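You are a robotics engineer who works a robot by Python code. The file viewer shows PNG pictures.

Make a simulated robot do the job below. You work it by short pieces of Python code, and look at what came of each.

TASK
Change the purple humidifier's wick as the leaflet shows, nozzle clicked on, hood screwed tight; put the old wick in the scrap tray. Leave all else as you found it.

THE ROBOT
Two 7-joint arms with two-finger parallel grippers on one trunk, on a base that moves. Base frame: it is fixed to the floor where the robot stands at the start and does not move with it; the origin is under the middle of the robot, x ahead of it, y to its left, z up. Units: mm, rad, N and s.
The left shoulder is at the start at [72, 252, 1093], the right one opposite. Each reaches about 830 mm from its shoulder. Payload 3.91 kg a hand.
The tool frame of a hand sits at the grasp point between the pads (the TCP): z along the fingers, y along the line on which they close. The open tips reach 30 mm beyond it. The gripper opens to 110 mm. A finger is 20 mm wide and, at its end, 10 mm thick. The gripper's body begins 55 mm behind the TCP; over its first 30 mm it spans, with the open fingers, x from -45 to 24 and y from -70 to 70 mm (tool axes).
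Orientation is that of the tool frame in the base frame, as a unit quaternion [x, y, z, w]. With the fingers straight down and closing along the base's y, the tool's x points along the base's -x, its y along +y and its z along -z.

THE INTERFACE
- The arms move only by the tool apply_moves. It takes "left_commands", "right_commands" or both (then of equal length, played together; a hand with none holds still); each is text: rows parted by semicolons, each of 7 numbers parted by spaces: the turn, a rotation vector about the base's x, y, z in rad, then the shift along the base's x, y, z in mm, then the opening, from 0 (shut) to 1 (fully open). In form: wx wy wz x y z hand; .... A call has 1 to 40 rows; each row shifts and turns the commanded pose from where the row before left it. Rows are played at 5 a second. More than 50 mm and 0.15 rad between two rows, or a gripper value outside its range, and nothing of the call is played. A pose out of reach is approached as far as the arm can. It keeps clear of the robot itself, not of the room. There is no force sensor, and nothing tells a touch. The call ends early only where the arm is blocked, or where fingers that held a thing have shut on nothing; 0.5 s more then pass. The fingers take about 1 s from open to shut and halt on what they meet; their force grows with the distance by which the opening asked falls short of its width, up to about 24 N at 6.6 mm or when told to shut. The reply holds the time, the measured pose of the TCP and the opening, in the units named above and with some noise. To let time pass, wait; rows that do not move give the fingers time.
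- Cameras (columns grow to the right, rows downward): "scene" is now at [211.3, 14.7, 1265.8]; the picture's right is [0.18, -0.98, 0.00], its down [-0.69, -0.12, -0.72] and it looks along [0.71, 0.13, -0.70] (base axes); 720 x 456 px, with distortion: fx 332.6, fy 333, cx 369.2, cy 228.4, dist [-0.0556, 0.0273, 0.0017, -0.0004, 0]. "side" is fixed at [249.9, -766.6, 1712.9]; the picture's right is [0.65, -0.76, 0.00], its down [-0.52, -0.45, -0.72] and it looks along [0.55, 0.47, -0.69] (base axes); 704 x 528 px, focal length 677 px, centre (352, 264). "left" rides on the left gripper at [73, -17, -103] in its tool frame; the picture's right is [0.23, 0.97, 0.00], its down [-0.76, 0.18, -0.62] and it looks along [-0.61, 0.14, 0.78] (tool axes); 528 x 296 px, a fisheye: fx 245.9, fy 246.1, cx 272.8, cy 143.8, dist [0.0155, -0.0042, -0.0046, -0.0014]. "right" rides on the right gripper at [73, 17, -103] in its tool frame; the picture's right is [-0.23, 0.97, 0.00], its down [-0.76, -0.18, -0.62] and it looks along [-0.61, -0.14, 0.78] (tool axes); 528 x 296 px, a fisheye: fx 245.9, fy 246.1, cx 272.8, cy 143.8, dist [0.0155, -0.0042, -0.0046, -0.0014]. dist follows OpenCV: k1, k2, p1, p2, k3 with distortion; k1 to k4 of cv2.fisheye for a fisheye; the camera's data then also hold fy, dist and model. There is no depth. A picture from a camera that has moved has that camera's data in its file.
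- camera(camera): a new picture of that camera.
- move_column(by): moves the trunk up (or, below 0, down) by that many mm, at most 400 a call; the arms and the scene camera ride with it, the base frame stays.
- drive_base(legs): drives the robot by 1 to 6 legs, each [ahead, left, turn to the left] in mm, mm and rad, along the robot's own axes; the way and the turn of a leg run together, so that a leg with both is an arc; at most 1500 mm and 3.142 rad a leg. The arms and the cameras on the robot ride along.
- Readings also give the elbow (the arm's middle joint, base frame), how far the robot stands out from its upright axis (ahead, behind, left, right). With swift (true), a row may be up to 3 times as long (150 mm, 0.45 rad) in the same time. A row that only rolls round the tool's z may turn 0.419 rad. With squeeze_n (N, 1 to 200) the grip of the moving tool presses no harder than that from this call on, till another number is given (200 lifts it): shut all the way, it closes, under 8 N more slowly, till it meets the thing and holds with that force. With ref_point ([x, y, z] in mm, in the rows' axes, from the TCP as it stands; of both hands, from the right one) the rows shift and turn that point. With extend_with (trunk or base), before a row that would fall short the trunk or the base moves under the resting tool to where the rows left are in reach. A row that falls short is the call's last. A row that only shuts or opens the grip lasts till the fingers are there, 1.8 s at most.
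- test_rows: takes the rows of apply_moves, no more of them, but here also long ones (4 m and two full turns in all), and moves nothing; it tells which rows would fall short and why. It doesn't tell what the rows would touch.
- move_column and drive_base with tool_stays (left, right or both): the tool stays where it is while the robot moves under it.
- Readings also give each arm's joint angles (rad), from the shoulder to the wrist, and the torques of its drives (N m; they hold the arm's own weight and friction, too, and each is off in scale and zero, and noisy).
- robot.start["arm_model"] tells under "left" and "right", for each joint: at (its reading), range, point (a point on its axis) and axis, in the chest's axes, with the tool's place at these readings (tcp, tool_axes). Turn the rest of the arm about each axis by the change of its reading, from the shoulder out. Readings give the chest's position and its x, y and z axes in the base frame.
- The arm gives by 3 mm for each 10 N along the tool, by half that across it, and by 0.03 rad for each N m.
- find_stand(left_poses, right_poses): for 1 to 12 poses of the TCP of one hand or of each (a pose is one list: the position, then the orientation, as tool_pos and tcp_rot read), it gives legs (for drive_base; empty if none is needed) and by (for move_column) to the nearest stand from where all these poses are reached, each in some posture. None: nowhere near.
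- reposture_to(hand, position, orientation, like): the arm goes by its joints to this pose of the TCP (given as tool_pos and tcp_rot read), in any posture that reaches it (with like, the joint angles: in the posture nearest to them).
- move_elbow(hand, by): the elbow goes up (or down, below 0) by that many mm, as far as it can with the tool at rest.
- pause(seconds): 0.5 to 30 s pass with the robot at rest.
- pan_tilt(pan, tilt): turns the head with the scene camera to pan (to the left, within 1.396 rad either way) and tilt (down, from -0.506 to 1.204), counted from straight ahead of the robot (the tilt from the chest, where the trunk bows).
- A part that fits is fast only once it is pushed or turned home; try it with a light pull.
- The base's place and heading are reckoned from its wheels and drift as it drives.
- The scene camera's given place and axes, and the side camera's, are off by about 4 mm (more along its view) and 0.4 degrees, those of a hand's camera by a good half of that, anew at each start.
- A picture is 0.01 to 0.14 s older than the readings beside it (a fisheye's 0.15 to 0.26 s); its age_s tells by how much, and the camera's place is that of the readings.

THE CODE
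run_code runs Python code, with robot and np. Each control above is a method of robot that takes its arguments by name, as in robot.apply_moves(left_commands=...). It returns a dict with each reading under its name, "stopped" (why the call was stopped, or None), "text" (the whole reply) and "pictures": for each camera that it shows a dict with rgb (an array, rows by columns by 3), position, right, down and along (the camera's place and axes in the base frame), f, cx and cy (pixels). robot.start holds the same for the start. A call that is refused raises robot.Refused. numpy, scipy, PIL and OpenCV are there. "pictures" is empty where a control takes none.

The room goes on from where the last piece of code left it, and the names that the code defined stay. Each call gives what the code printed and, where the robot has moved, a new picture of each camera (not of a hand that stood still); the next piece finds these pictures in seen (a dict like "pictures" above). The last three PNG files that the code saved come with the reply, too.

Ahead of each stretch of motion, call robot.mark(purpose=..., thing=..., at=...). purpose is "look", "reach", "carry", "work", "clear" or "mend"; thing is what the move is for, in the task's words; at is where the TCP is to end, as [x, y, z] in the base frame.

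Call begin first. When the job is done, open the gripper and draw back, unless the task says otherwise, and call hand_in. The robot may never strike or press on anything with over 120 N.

Request:
begin()

```text
The code runs in /workdir/runs/start0.
time_s: 0.0
left_tool_pos: [387.5, 190.9, 1135.0]
left_tcp_rot: [0.0, 1.0, -0.001, 0.0]
left_opening: 109.9
left_joint angles: [2.393, 0.738, -1.152, 2.0, -1.073, 2.011, -1.719]
left_joint torques: [13.1, -0.94, 7.4, -2.64, -0.05, 0.03, -0.05]
left_elbow: [322.6, 454.9, 1179.5]
right_tool_pos: [422.3, -91.3, 1117.4]
right_tcp_rot: [0.0, 1.0, 0.0, 0.0]
right_opening: 110.0
right_joint angles: [2.299, 0.419, -1.138, 1.817, -1.239, 2.011, -1.628]
right_joint torques: [16.41, -0.65, 8.96, -0.87, 0.19, 0.07, 0.06]
right_elbow: [379.9, -362.0, 1164.9]
trunk travel left (down, up): [-357.0, 157.0]
robot x, y, heading: [-0.3, -1.1, -0.005]
stands out: [474.0, 305.0, 529.0, 432.0]
chest position: [55.3, 0.8, 1103.1]
chest axes: [[0.8636, 0.0, -0.5042], [0.0, 1.0, 0.0], [0.5042, 0.0, 0.8636]]
head pan, tilt: [0.178, 0.771]
at 0 s; pictures: scene, right, left, side
```

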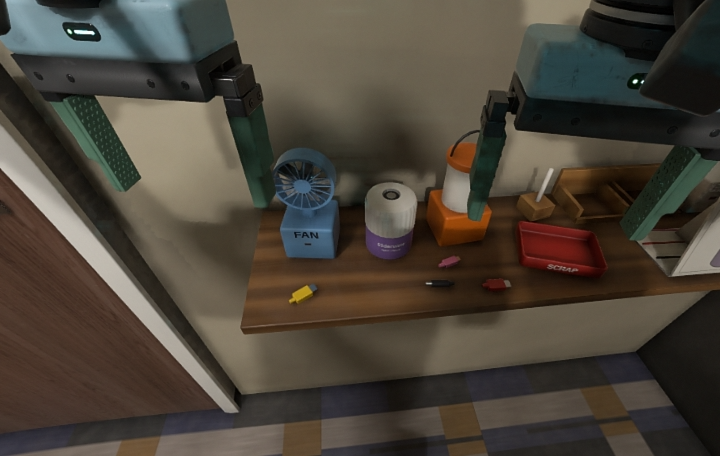

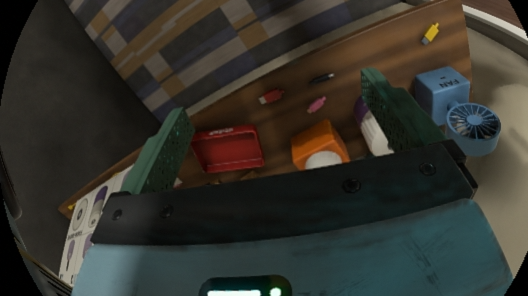

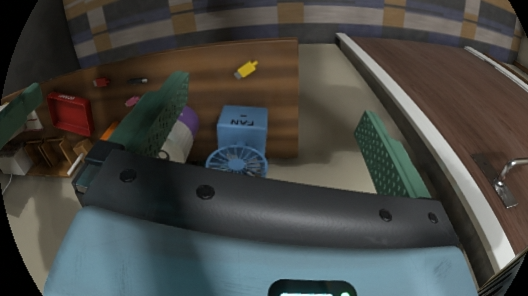

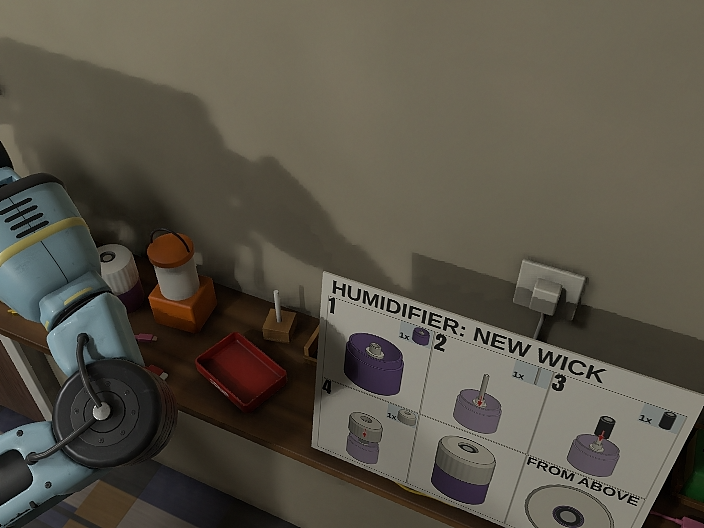

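```python
from PIL import Image
import cv2
print(robot.start.keys())
print(robot.start['arm_model'])
P=robot.start['pictures']
for k,v in P.items():
    print(k,{a:b for a,b in v.items() if a!='rgb'})
def crop(p,box,s,name):
    im=Image.fromarray(p['rgb'] if isinstance(p,dict) else p).crop(box)
    im=im.resize((int(im.width*s),int(im.height*s)),Image.LANCZOS); im.save(name)
crop(P['side'],(300,260,704,528),3.5,'a.png')
crop(P['scene'],(340,120,720,320),4,'b.png')
```

```text
dict_keys(['stopped', 'text', 'time_s', 'left_tool_pos', 'left_tcp_rot', 'left_opening', 'left_joint angles', 'left_joint torques', 'left_elbow', 'right_tool_pos', 'right_tcp_rot', 'right_opening', 'right_joint angles', 'right_joint torques', 'right_elbow', 'trunk travel left (down, up)', 'robot x, y, heading', 'stands out', 'chest position', 'chest axes', 'head pan, tilt', 'pictures', 'arm_model'])
{'left': {'at': [2.39285, 0.7381, -1.15122, 2.00015, -1.0732, 2.00992, -1.71845], 'range': [[-1.15192, 2.96706], [-0.40143, 2.56563], [-2.56563, 2.56563], [0.03491, 2.51327], [-2.86234, 2.86234], [-2.00713, 2.00713], [-3.00197, 3.00197]], 'point': [[20.0, 182.0, 0.0], [20.0, 252.0, 0.0], [70.3, 319.2, 54.1], [191.2, 455.7, 202.2], [196.5, 377.7, 268.9], [175.5, 190.9, 359.9], [203.2, 190.7, 312.4]], 'axis': [[0.0, -1.0, 0.0], [-0.7326, 0.0, 0.6807], [-0.5035, -0.6729, -0.5419], [0.8556, -0.3014, -0.4208], [0.1006, 0.8944, -0.4359], [0.8545, 0.1467, 0.4983], [-0.504, 0.0023, 0.8637]], 'slides': [False, False, False, False, False, False, False], 'tcp': [271.2, 190.4, 195.8], 'tool_axes': [[-0.8637, 0.0004, -0.504], [0.0015, 1.0, -0.0017], [0.504, -0.0023, -0.8637]]}, 'right': {'at': [2.2993, 0.41836, -1.13813, 1.81706, -1.23988, 2.00992, -1.62769], 'range': [[-1.15192, 2.96706], [-0.40143, 2.56563], [-2.56563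, 2.56563], [0.03491, 2.51327], [-2.86234, 2.86234], [-2.00713, 2.00713], [-3.00197, 3.00197]], 'point': [[20.0, -182.0, 0.0], [20.0, -252.0, 0.0], [88.1, -292.6, 60.7], [246.8, -362.3, 219.2], [249.9, -279.3, 279.6], [214.4, -90.5, 361.8], [242.1, -90.5, 314.3]], 'axis': [[0.0, -1.0, 0.0], [0.6657, 0.0, -0.7462], [0.6818, -0.4063, 0.6083], [-0.7315, -0.3831, 0.564], [-0.1699, 0.9036, 0.3933], [-0.8621, 0.057, -0.5034], [0.5043, 0.0002, -0.8635]], 'slides': [False, False, False, False, False, False, False], 'tcp': [310.2, -90.5, 197.7], 'tool_axes': [[-0.8635, 0.0001, -0.5043], [0.0, 1.0, 0.0002], [0.5043, 0.0002, -0.8635]]}}
scene {'position': array([ 211.3,   14.7, 1265.8]), 'right': array([ 0.1771, -0.9842,  0.    ]), 'down': array([-0.6861, -0.1235, -0.717 ]), 'along': array([ 0.7056,  0.127 , -0.6971]), 'f': 332.6, 'cx': 369.2, 'cy': 228.4, 'fy': 333.0, 'dist': array([-0.0556,  0.0273,  0.0017, -0.0004,  0.    ]), 'model': 'radial', 'age_s': 0.047}
right {'position': array([ 349.3,  -73.7, 1219.8]), 'right': array([2.263e-01, 9.740e-01, 1.000e-04]), 'down': array([ 0.7637, -0.1775,  0.6208]), 'along': array([ 0.6047, -0.1405, -0.7839]), 'f': 245.9, 'cx': 272.8, 'cy': 143.8, 'fy': 246.1, 'dist': array([ 0.0155, -0.0042, -0.0046, -0.0014]), 'model': 'fisheye', 'age_s': 0.238}
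left {'position': array([ 314.3,  174.1, 1236.5]), 'right': array([-0.2284,  0.9735, -0.0017]), 'down': array([0.7627, 0.18  , 0.6211]), 'along': array([ 0.605 ,  0.1406, -0.7837]), 'f': 245.9, 'cx': 272.8, 'cy': 143.8, 'fy': 246.1, 'dist': array([ 0.0155, -0.0042, -0.0046, -0.0014]), 'model': 'fisheye', 'age_s': 0.235}
side {'position': array([ 249.9, -766.6, 1712.9]), 'right': array([ 0.6535, -0.7569,  0.    ]), 'down': array([-0.5239, -0.4524, -0.7217]), 'along': array([ 0.5462,  0.4716, -0.6922]), 'f': 677.1, 'cx': 352.0, 'cy': 264.0, 'age_s': 0.044}
at 0 s; pictures: a.png, b.png
```

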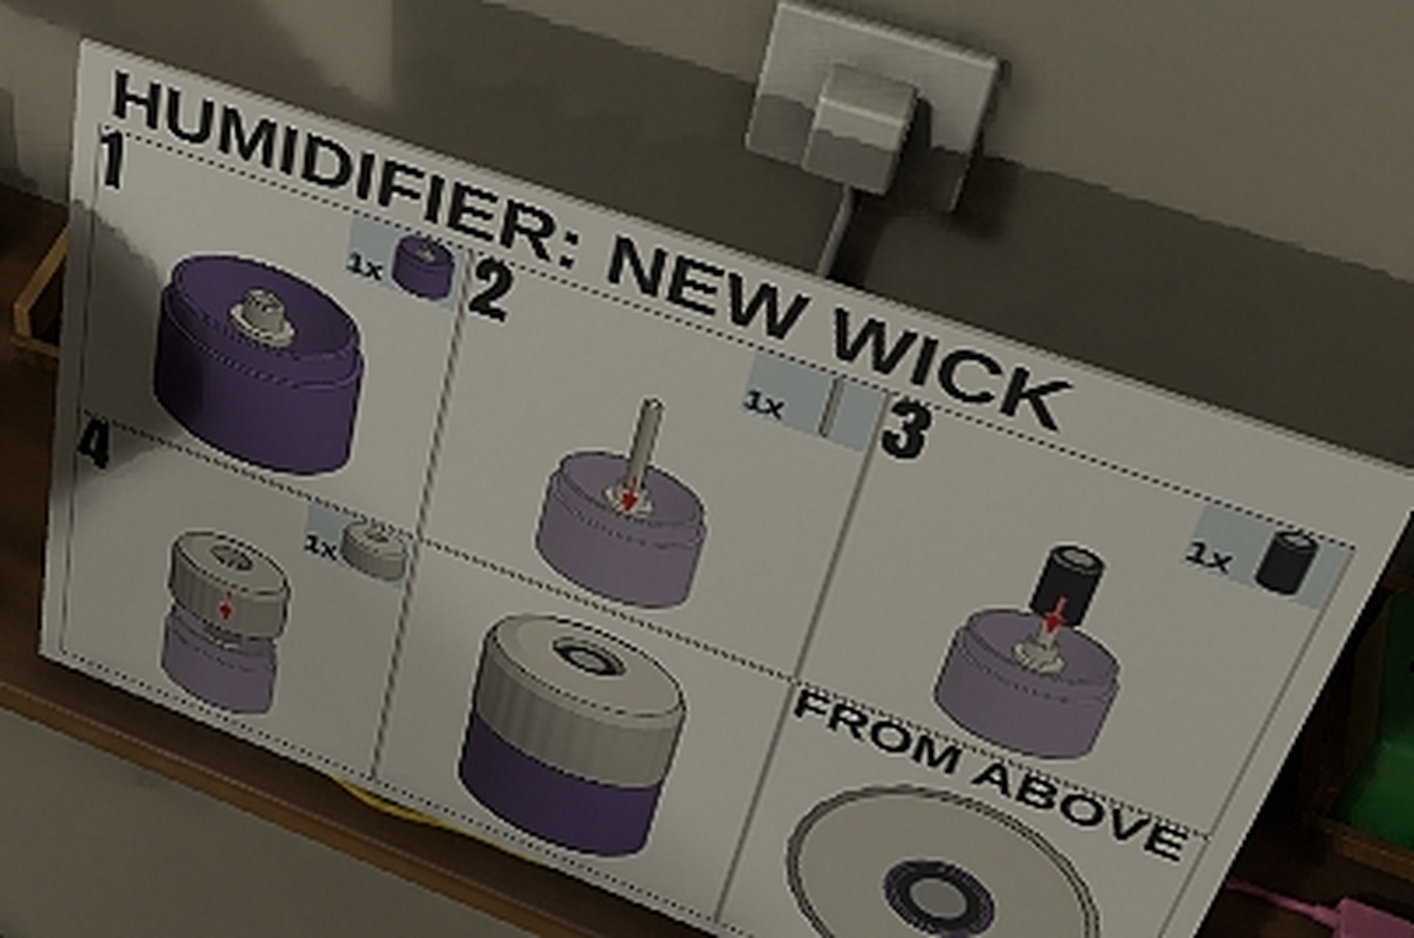

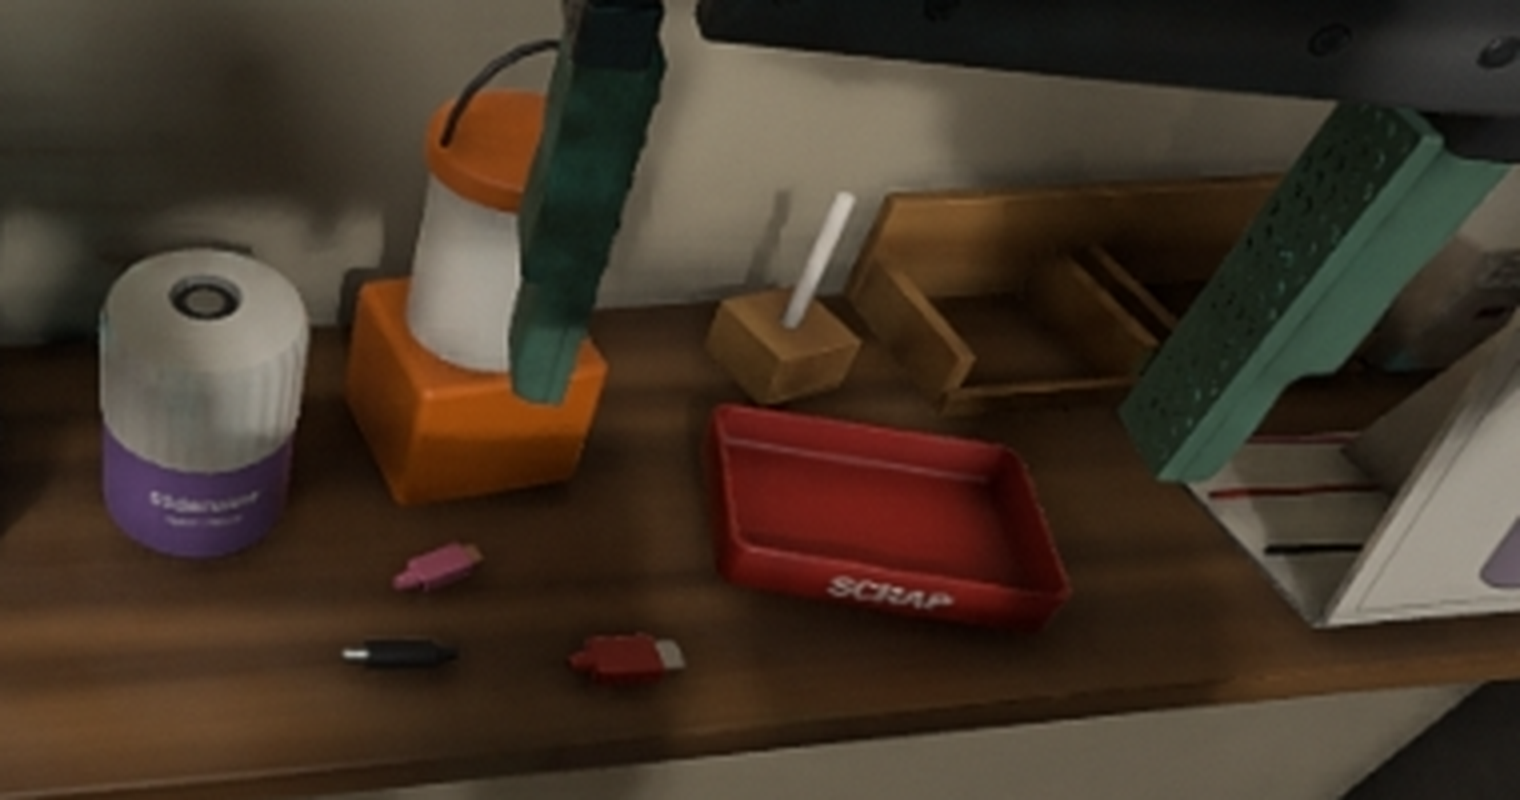

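```python
from scipy.spatial.transform import Rotation as R
from scipy.optimize import least_squares
def K(p): return np.array([[p['f'],0,p['cx']],[0,p.get('fy',p['f']),p['cy']],[0,0,1.]])
def Rc(p):
    M=np.array([p['right'],p['down'],p['along']],float)
    u,s,vt=np.linalg.svd(M); return u@vt
def ray(p,uv):
    a=np.array(uv,float).reshape(-1,1,2)
    m=p.get('model')
    if m=='fisheye': n=cv2.fisheye.undistortPoints(a,K(p),np.array(p['dist'],float))
    elif m=='radial': n=cv2.undistortPointsIter(a,K(p),np.array(p['dist'],float),None,None,(3,50,1e-9)) if hasattr(cv2,'undistortPointsIter') else cv2.undistortPoints(a,K(p),np.array(p['dist'],float))
    else: n=cv2.undistortPoints(a,K(p),None)
    n=n.reshape(-1,2); d=np.c_[n,np.ones(len(n))]@Rc(p)
    d/=np.linalg.norm(d,axis=1)[:,None]
    return d[0] if np.ndim(uv)==1 else d
def proj(p,X):
    X2=np.atleast_2d(np.array(X,float)); c=(X2-p['position'])@Rc(p).T
    m=p.get('model')
    if m=='fisheye':
        r=np.hypot(c[:,0],c[:,1]); th=np.arctan2(r,c[:,2]); k=p['dist']
        td=th*(1+k[0]*th**2+k[1]*th**4+k[2]*th**6+k[3]*th**8)
        uv=np.c_[p['f']*td*c[:,0]/r+p['cx'],p['fy']*td*c[:,1]/r+p['cy']]
    else:
        uv=cv2.projectPoints(c,np.zeros(3),np.zeros(3),K(p),np.array(p['dist'],float) if m=='radial' else None)[0].reshape(-1,2)
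    return uv[0] if np.ndim(X)==1 else uv
def onz(p,uv,z):
    d=ray(p,uv); o=p['position']
    return o+d*((z-o[2])/d[...,2])[...,None]
def tri(obs):
    A=np.zeros((3,3));b=np.zeros(3)
    for p,uv in obs:
        d=ray(p,uv);M=np.eye(3)-np.outer(d,d);A+=M;b+=M@p['position']
    X=np.linalg.solve(A,b)
    return X,[np.round(proj(p,X)-uv,1) for p,uv in obs]
def avg(cam,n=6):
    ps=[robot.camera(camera=cam)['pictures'][cam] for i in range(n)]
    p=dict(ps[-1]); p['rgb']=np.mean([q['rgb'].astype(float) for q in ps],0).round().astype(np.uint8)
    for k in ['position','right','down','along']: p[k]=np.mean([q[k] for q in ps],0)
    return p
from PIL import ImageDraw
def zoom(p,box,s,name,gamma=0.7,pts=None,lines=None,grid=10):
    a=(255*(p['rgb']/255.)**gamma).astype(np.uint8)
    im=Image.fromarray(a).crop(box)
    im=im.resize((int(im.width*s),int(im.height*s)),Image.BICUBIC)
    d=ImageDraw.Draw(im)
    f=lambda u,v:((u-box[0]+.5)*s,(v-box[1]+.5)*s)
    if grid:
        for u in range((box[0]//grid+1)*grid,box[2],grid):
            x,_=f(u,0); d.line([x,0,x,8],fill='yellow'); d.text((x-8,10),str(u),fill='yellow')
        for v in range((box[1]//grid+1)*grid,box[3],grid):
            _,y=f(0,v); d.line([0,y,8,y],fill='yellow'); d.text((10,y-5),str(v),fill='yellow')
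    for L in (lines or []):
        uv=proj(p,L); d.line([f(*q) for q in uv],fill=(0,255,0),width=1)
    for X in (pts if pts is not None else []):
        x,y=f(*(proj(p,X) if len(X)==3 else X)); d.ellipse([x-2,y-2,x+2,y+2],outline='cyan')
    im.save(name)
def circ(c,r,n=60):
    t=np.linspace(0,2*np.pi,n); return np.c_[c[0]+r*np.cos(t),c[1]+r*np.sin(t),c[2]+0*t]
np.set_printoptions(precision=3,suppress=True)
S0=avg('scene');D0=avg('side');L0=avg('left');R0=avg('right')
zoom(S0,(330,130,570,310),6,'a.png')
zoom(D0,(80,210,330,420),5,'b.png')
zoom(R0,(170,0,520,190),4,'c.png')
```

```text
at 0 s; pictures: a.png, b.png, c.png
```

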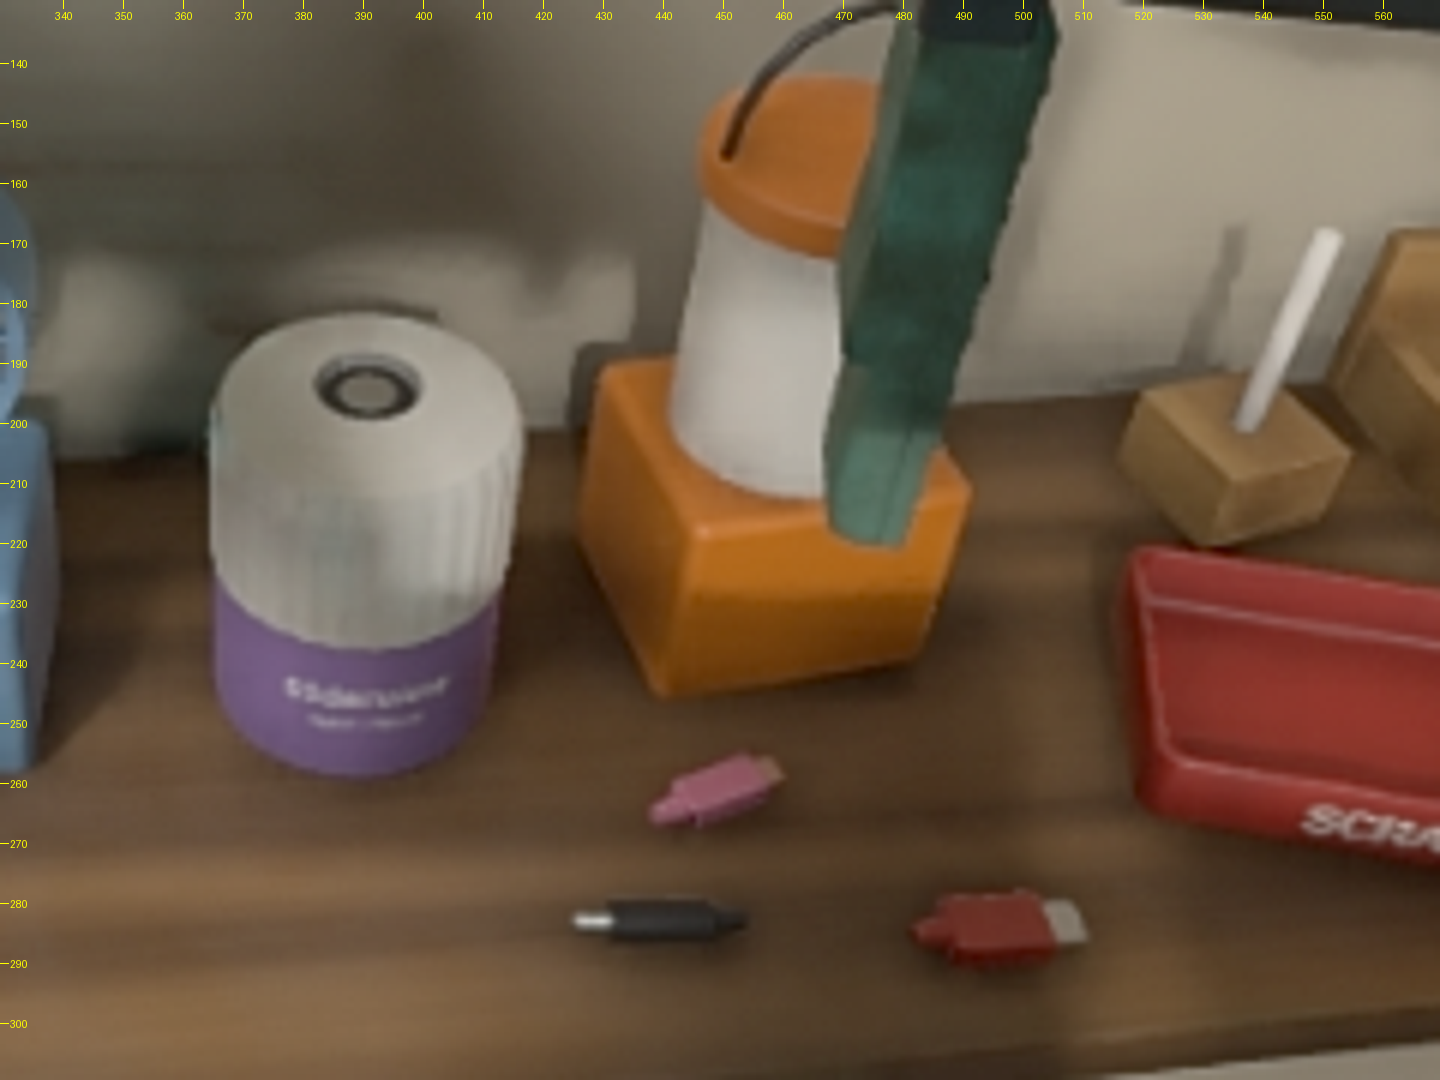

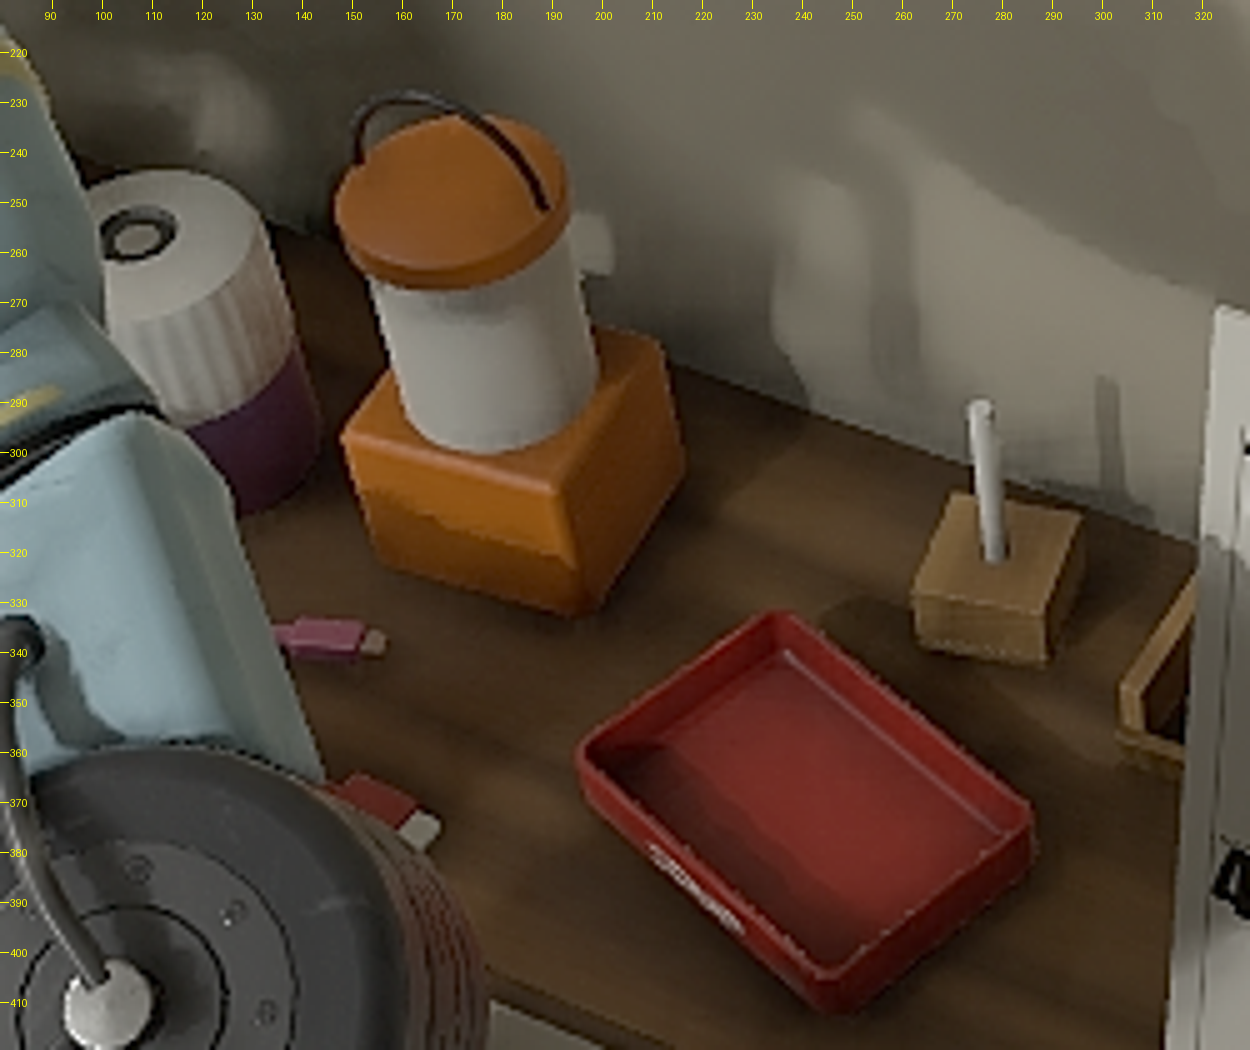

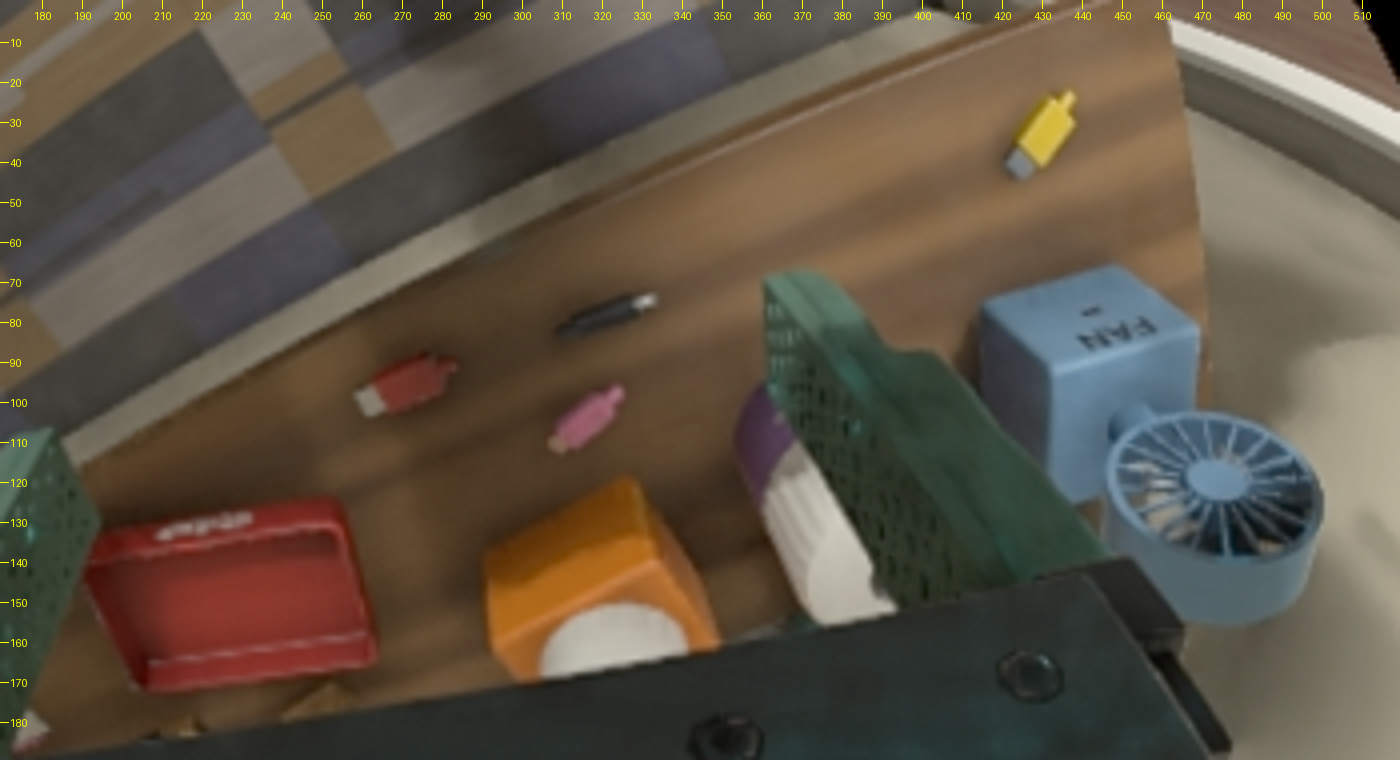

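```python
def zs(x,y): return np.array([330+x/6-.5,130+y/6-.5])
def zd(x,y): return np.array([80+x/5-.5,210+y/5-.5])
def zr(x,y): return np.array([170+x/4-.5,0+y/4-.5])
F={'nozzle':[(S0,zs(368,393)),(D0,zd(138,238))],
'wicktop':[(S0,zs(1328,236)),(D0,zd(980,408))],
'wickbase':[(S0,zs(1247,426)),(D0,zd(995,557))],
'lantern_bot_fr':[(S0,zs(915,657)),(D0,zd(585,617)),(R0,zr(487,558))],
'lantern_bot_fl':[(S0,zs(660,697)),(D0,zd(385,566)),(R0,zr(630,477))],
'lantern_top_fl':[(S0,zs(700,530)),(D0,zd(345,437)),(R0,zr(650,560))],
'lantern_top_fr':[(S0,zs(968,490)),(D0,zd(556,490)),(R0,zr(492,645))],
'pinktip':[(S0,zs(768,769)),(D0,zd(373,641)),(R0,zr(558,443))],
'redtip':[(S0,zs(1063,921)),(D0,zd(418,829)),(R0,zr(370,403))],
'tray_bl':[(S0,zs(1135,549)),(D0,zd(778,611)),(R0,zr(376,662))],
'tray_fl':[(S0,zs(1172,755)),(D0,zd(579,755)),(R0,zr(339,530))],
}
for k,o in F.items(): print(k,*tri(o), tri(o[:2])[0], tri([o[0],o[-1]])[0])
zoom(L0,(40,20,320,200),5,'c.png')
zoom(S0,(220,130,460,350),6,'a.png')
```

```text
nozzle [593.356  51.891 963.76 ] [array([-0.4, -1. ]), array([-0.,  1.])] [593.356  51.891 963.76 ] [593.356  51.891 963.76 ]
wicktop [ 721.905 -202.536  956.346] [array([-0.3, -0.9]), array([-0.1,  1. ])] [ 721.905 -202.536  956.346] [ 721.905 -202.536  956.346]
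wickbase [ 720.71  -203.014  888.541] [array([-0.2, -0.7]), array([-0.1,  0.9])] [ 720.71  -203.014  888.541] [ 720.71  -203.014  888.541]
lantern_bot_fr [ 626.828 -103.07   862.695] [array([-0.8,  0.4]), array([-1.,  2.]), array([0.1, 2.3])] [ 628.311 -103.681  864.427] [ 609.652 -100.211  879.452]
lantern_bot_fl [599.1   -32.946 860.638] [array([-0.6,  1.1]), array([-1.1,  1.5]), array([0.2, 2.7])] [601.105 -33.47  862.127] [583.901 -33.139 877.028]
lantern_top_fl [597.872 -34.562 923.676] [array([-0.2,  1.5]), array([-1. ,  2.2]), array([1.2, 3.7])] [600.354 -34.309 925.505] [583.405 -34.982 936.02 ]
lantern_top_fr [ 627.356 -103.413  923.224] [array([-0.5,  1.2]), array([-0.9,  2.3]), array([0.8, 3.3])] [ 629.406 -103.47   925.336] [ 606.994 -100.044  939.967]
pinktip [572.993 -61.577 866.095] [array([-0.4,  1. ]), array([-1.5,  2.3]), array([0.7, 3.4])] [575.818 -61.642 867.33 ] [557.433 -60.526 883.324]
redtip [ 535.39  -133.639  867.302] [array([-0.1,  0.7]), array([-1.6,  2.2]), array([0.8, 3. ])] [ 538.031 -133.572  867.907] [ 522.71  -129.45   883.126]
tray_bl [ 660.772 -163.172  882.386] [array([-0.4,  0.8]), array([-0.7,  1.7]), array([0.5, 2.1])] [ 662.234 -163.225  883.984] [ 640.963 -157.043  899.649]
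tray_fl [ 581.227 -160.218  883.447] [array([-1. ,  0.5]), array([-1. ,  1.5]), array([-0.2,  2.2])] [ 582.395 -161.098  885.066] [ 565.219 -153.992  901.113]
at 0 s; pictures: c.png, a.png
```

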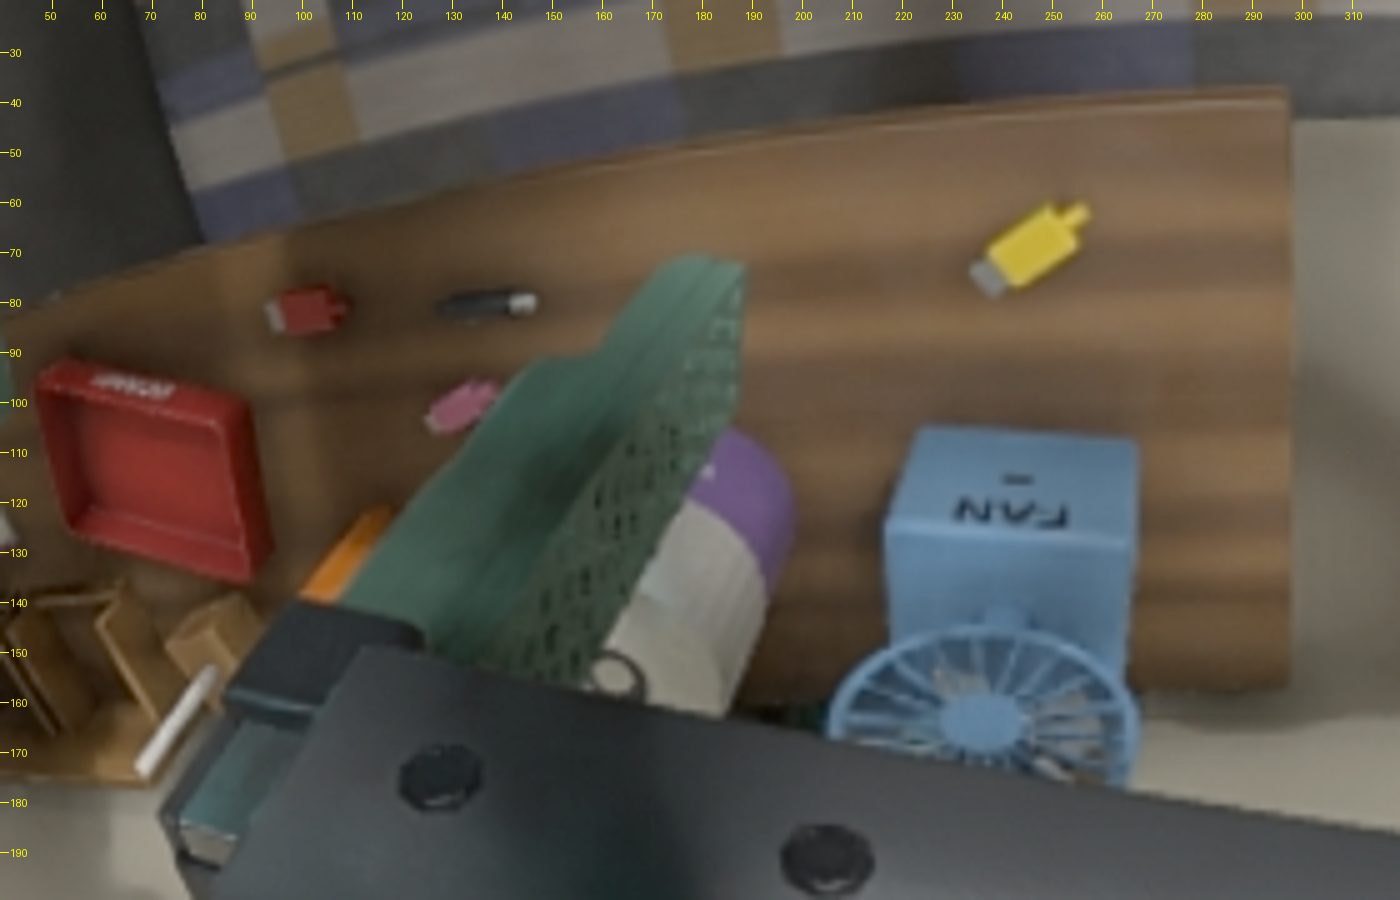

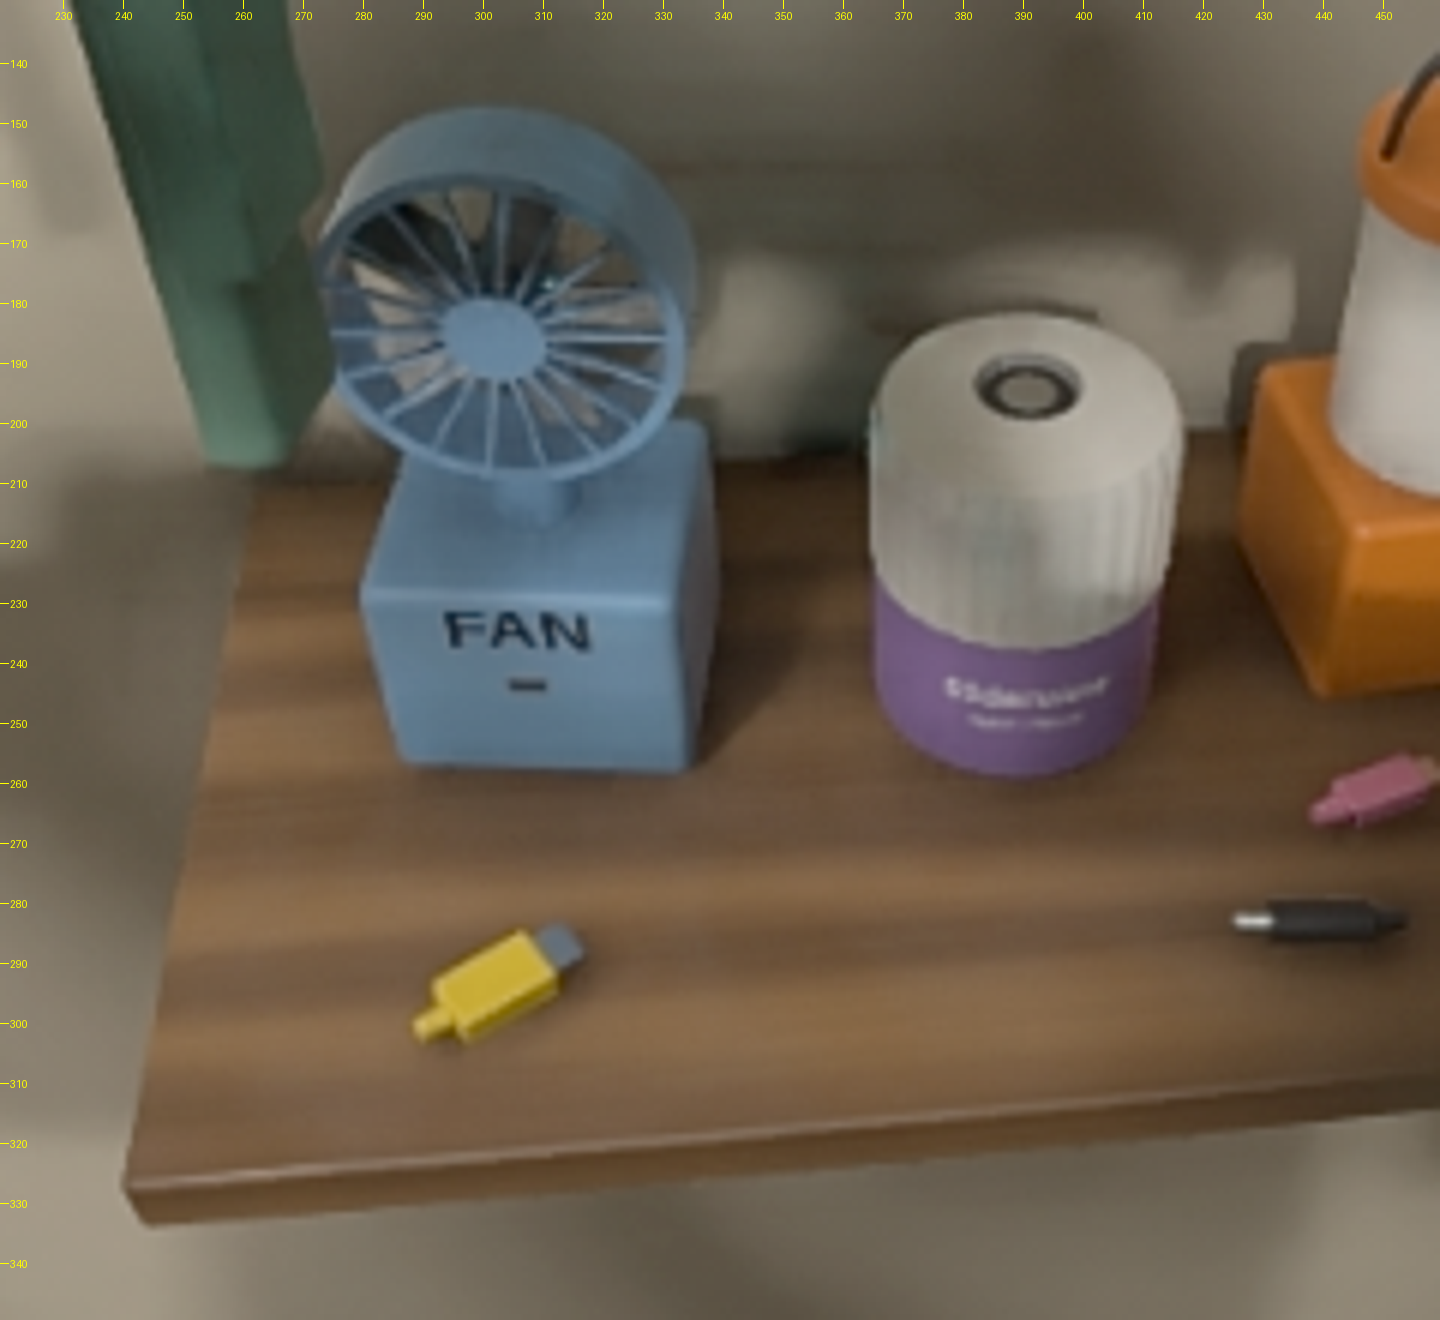

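```python
def zl(x,y): return np.array([40+x/5-.5,20+y/5-.5])
def zs2(x,y): return np.array([220+x/6-.5,130+y/6-.5])
F['nozzle'].append((L0,zl(611,678)))
F['wicktop'].append((L0,zl(143,770)))
F['wickbase'].append((L0,zl(211,673)))
F['pinktip'].append((L0,zl(433,423)))
F['redtip'].append((L0,zl(274,316)))
F['tray_bl'].append((L0,zl(250,584)))
F['tray_fl'].append((L0,zl(222,425)))
F['yeltip']=[(S0,zs2(560,945)),(R0,zr(1019,163)),(L0,zl(987,277))]
F['yelmid']=[(S0,zs2(494,980)),(R0,zr(1045,134)),(L0,zl(1035,247))]
F['blktip']=[(S0,zs2(1253,921)),(R0,zr(645,301)),(L0,zl(523,304))]
F['fanport']=[(S0,zs2(527,686)),(R0,zr(1092,312)),(L0,zl(1017,479))]
F['fanhub']=[(S0,zs2(493,339)),(R0,zr(1219,480)),(L0,zl(983,722))]
F['fan_fr']=[(S0,zs2(668,604)),(R0,zr(1054,368)),(L0,zl(889,528))]
F['fan_fl']=[(S0,zs2(362,597)),(R0,zr(1198,330)),(L0,zl(1134,542))]
F['corner']=[(S0,zs2(123,1187)),(L0,zl(1289,104))]
def corr(p,d):
    q=dict(p); M=Rc(p)
    q['position']=p['position']+d[:3]@M
    M2=R.from_rotvec(d[3:]).as_matrix().T@M
    q['right'],q['down'],q['along']=M2
    return q
cams=[S0,D0,L0,R0]; names=list(F)
def ci(p): return [i for i,c in enumerate(cams) if c is p][0]
sig=np.array([[2.5,2.5,4,.005,.005,.005]]*2+[[1.4,1.4,2.2,.003,.003,.003]]*2)
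def res(x):
    d=x[:24].reshape(4,6); X=x[24:].reshape(-1,3)
    cs=[corr(c,d[i]) for i,c in enumerate(cams)]
    r=[(d/sig).ravel()]
    for j,k in enumerate(names):
        for p,uv in F[k]: r.append((proj(cs[ci(p)],X[j])-uv)/0.5)
    return np.concatenate(r)
x0=np.r_[np.zeros(24),np.concatenate([tri(F[k])[0] for k in names])]
s=least_squares(res,x0,x_scale=np.r_[sig.ravel(),np.ones(3*len(names))])
DC=s.x[:24].reshape(4,6);print(DC, np.std(s.fun[24:]))
for j,k in enumerate(names): print(k,s.x[24:].reshape(-1,3)[j])
S0c,D0c,L0c,R0c=[corr(c,DC[i]) for i,c in enumerate(cams)]
def topmap(p,z,name,xr=(380,850),yr=(-450,300),s=2):
    xs=np.arange(xr[1],xr[0],-1/s); ys=np.arange(yr[1],yr[0],-1/s)
    Y,X=np.meshgrid(ys,xs)
    uv=proj(p,np.c_[X.ravel(),Y.ravel(),np.full(X.size,z)]).astype(np.float32)
    a=cv2.remap((255*(p['rgb']/255.)**.7).astype(np.uint8),uv[:,0].reshape(X.shape),uv[:,1].reshape(X.shape),cv2.INTER_CUBIC)
    im=Image.fromarray(a);d=ImageDraw.Draw(im)
    for x in range((xr[0]//50+1)*50,xr[1],50):
        d.line([0,(xr[1]-x)*s,im.width,(xr[1]-x)*s],fill=(160,160,0));d.text((2,(xr[1]-x)*s),str(x))
    for y in range((yr[0]//50+1)*50,yr[1],50):
        d.line([(yr[1]-y)*s,0,(yr[1]-y)*s,im.height],fill=(160,160,0));d.text(((yr[1]-y)*s,2),str(y))
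    im.save(name)
topmap(S0c,860,'a.png');topmap(D0c,860,'b.png')
```

```text
[[-2.053  3.084 -3.104 -0.002 -0.003 -0.001]
 [-0.15   1.178 -1.619 -0.003 -0.002 -0.002]
 [-1.19  -0.193 -0.652  0.002 -0.001  0.001]
 [ 1.284  1.194  0.86  -0.002  0.001  0.001]] 0.5843237505192644
nozzle [590.255  54.037 959.462]
wicktop [ 719.869 -201.344  951.953]
wickbase [ 718.737 -201.978  884.152]
lantern_bot_fr [ 626.062 -102.027  859.198]
lantern_bot_fl [598.449 -31.442 856.62 ]
lantern_top_fl [596.94  -33.173 920.552]
lantern_top_fr [ 626.374 -102.339  920.475]
pinktip [572.453 -60.269 861.865]
redtip [ 534.747 -132.914  862.862]
tray_bl [ 659.907 -162.315  879.671]
tray_fl [ 580.303 -159.565  879.44 ]
yeltip [475.406 149.697 863.655]
yelmid [463.284 163.061 862.405]
blktip [514.111 -16.527 862.32 ]
fanport [531.717 172.363 893.121]
fanhub [553.464 175.214 986.801]
fan_fr [538.962 135.206 922.017]
fan_fl [530.904 212.009 918.878]
corner [399.294 231.448 854.138]
at 0 s; pictures: a.png, b.png
```

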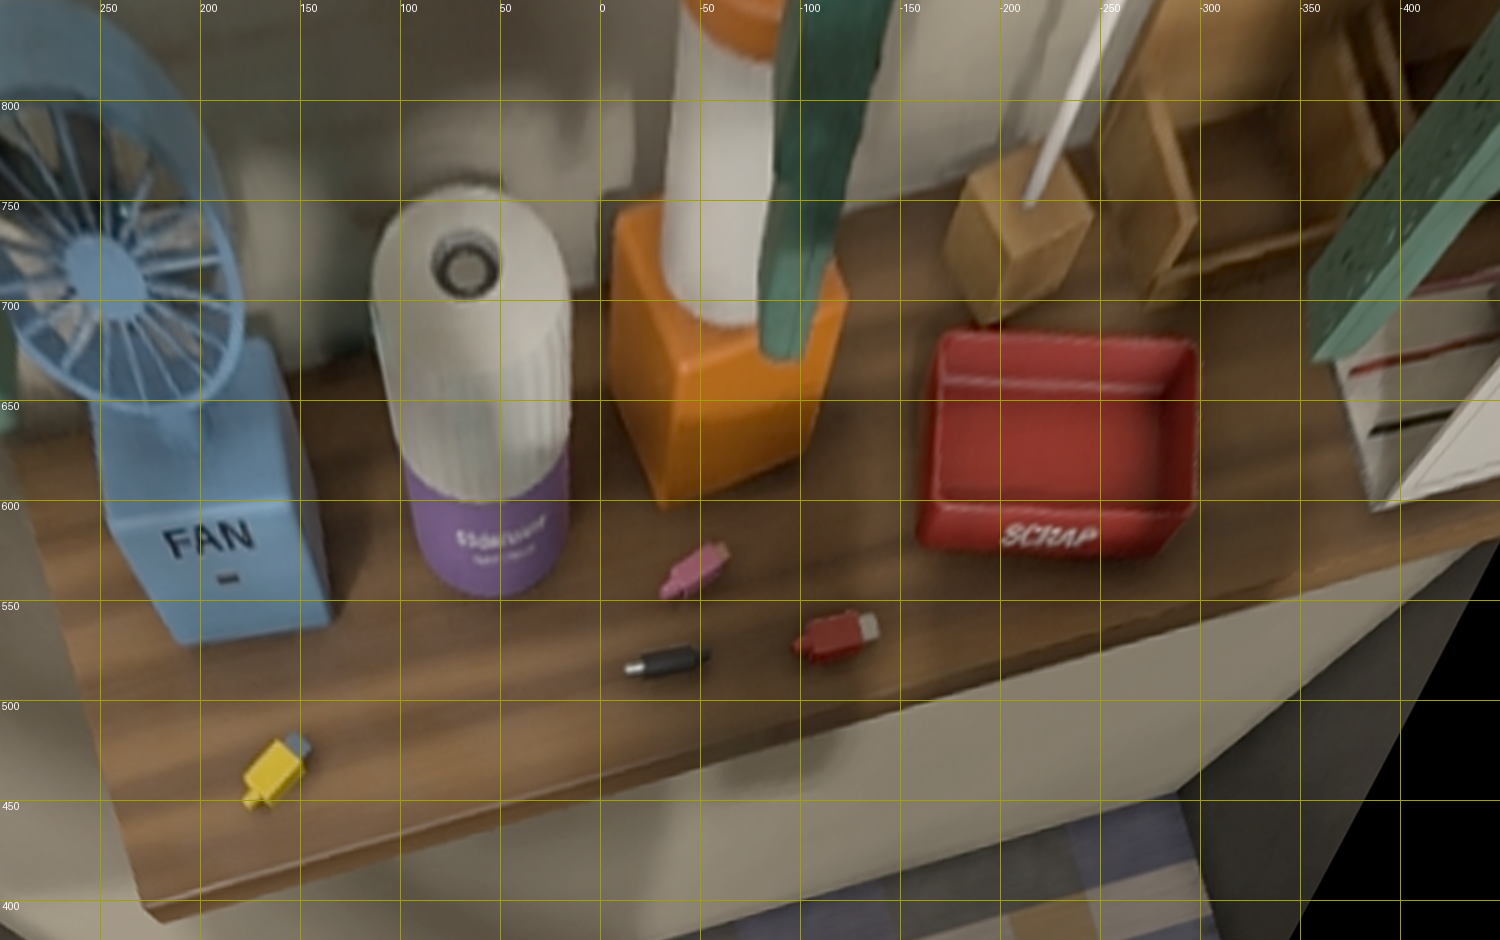

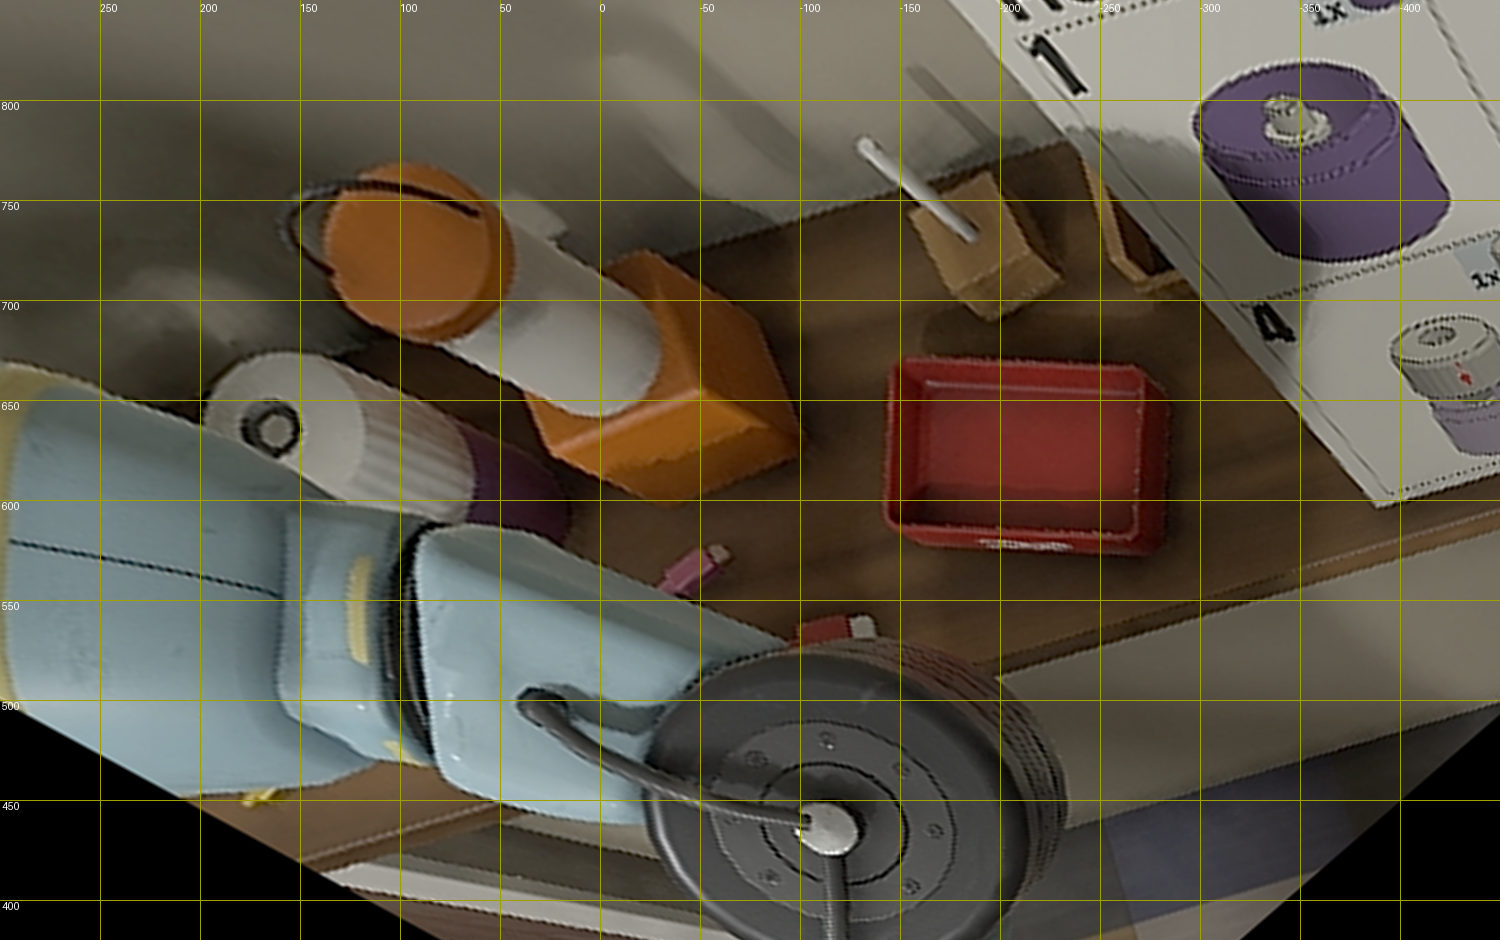

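```python
ZT=857.
H=np.array([590.3,54.0])
zoom(S0c,(350,170,430,270),12,'a.png',lines=[circ([*H,ZT],39),circ([*H,908],39),circ([*H,958],39),circ([*H,959.5],11)])
zoom(D0c,(80,230,160,330),12,'b.png',lines=[circ([*H,ZT],39),circ([*H,908],39),circ([*H,958],39),circ([*H,959.5],11)])
print('wall',onz(S0c,zs2(760,460),ZT),onz(S0c,zs(1050,397),ZT),onz(D0c,zd(800,410),ZT),onz(D0c,zd(1180,540),ZT))
print('edge',onz(S0c,zs2(123,1187),ZT),onz(S0c,zs2(1400,1078),ZT),onz(S0c,zs(1400,1012),ZT))
print('lantern handle foot',tri([(S0c,zs(727,158)),(D0c,zd(358,165))]))
print('lantern top',tri([(S0c,zs(820,150)),(D0c,zd(452,190))]))
zoom(D0,(320,290,704,528),4,'c.png')
```

```text
wall [669.457 145.488 857.   ] [ 757.337 -154.545  857.   ] [737.185 -83.509 857.   ] [ 780.108 -225.165  857.   ]
edge [397.659 230.115 857.   ] [478.806 -54.072 857.   ] [ 525.522 -214.426  857.   ]
lantern handle foot (array([ 631.168,  -24.361, 1009.819]), [array([-0., -0.]), array([0., 0.])])
lantern top (array([ 647.347,  -48.183, 1003.858]), [array([0.2, 0.7]), array([-0. , -0.7])])
at 0 s; pictures: a.png, b.png, c.png
```

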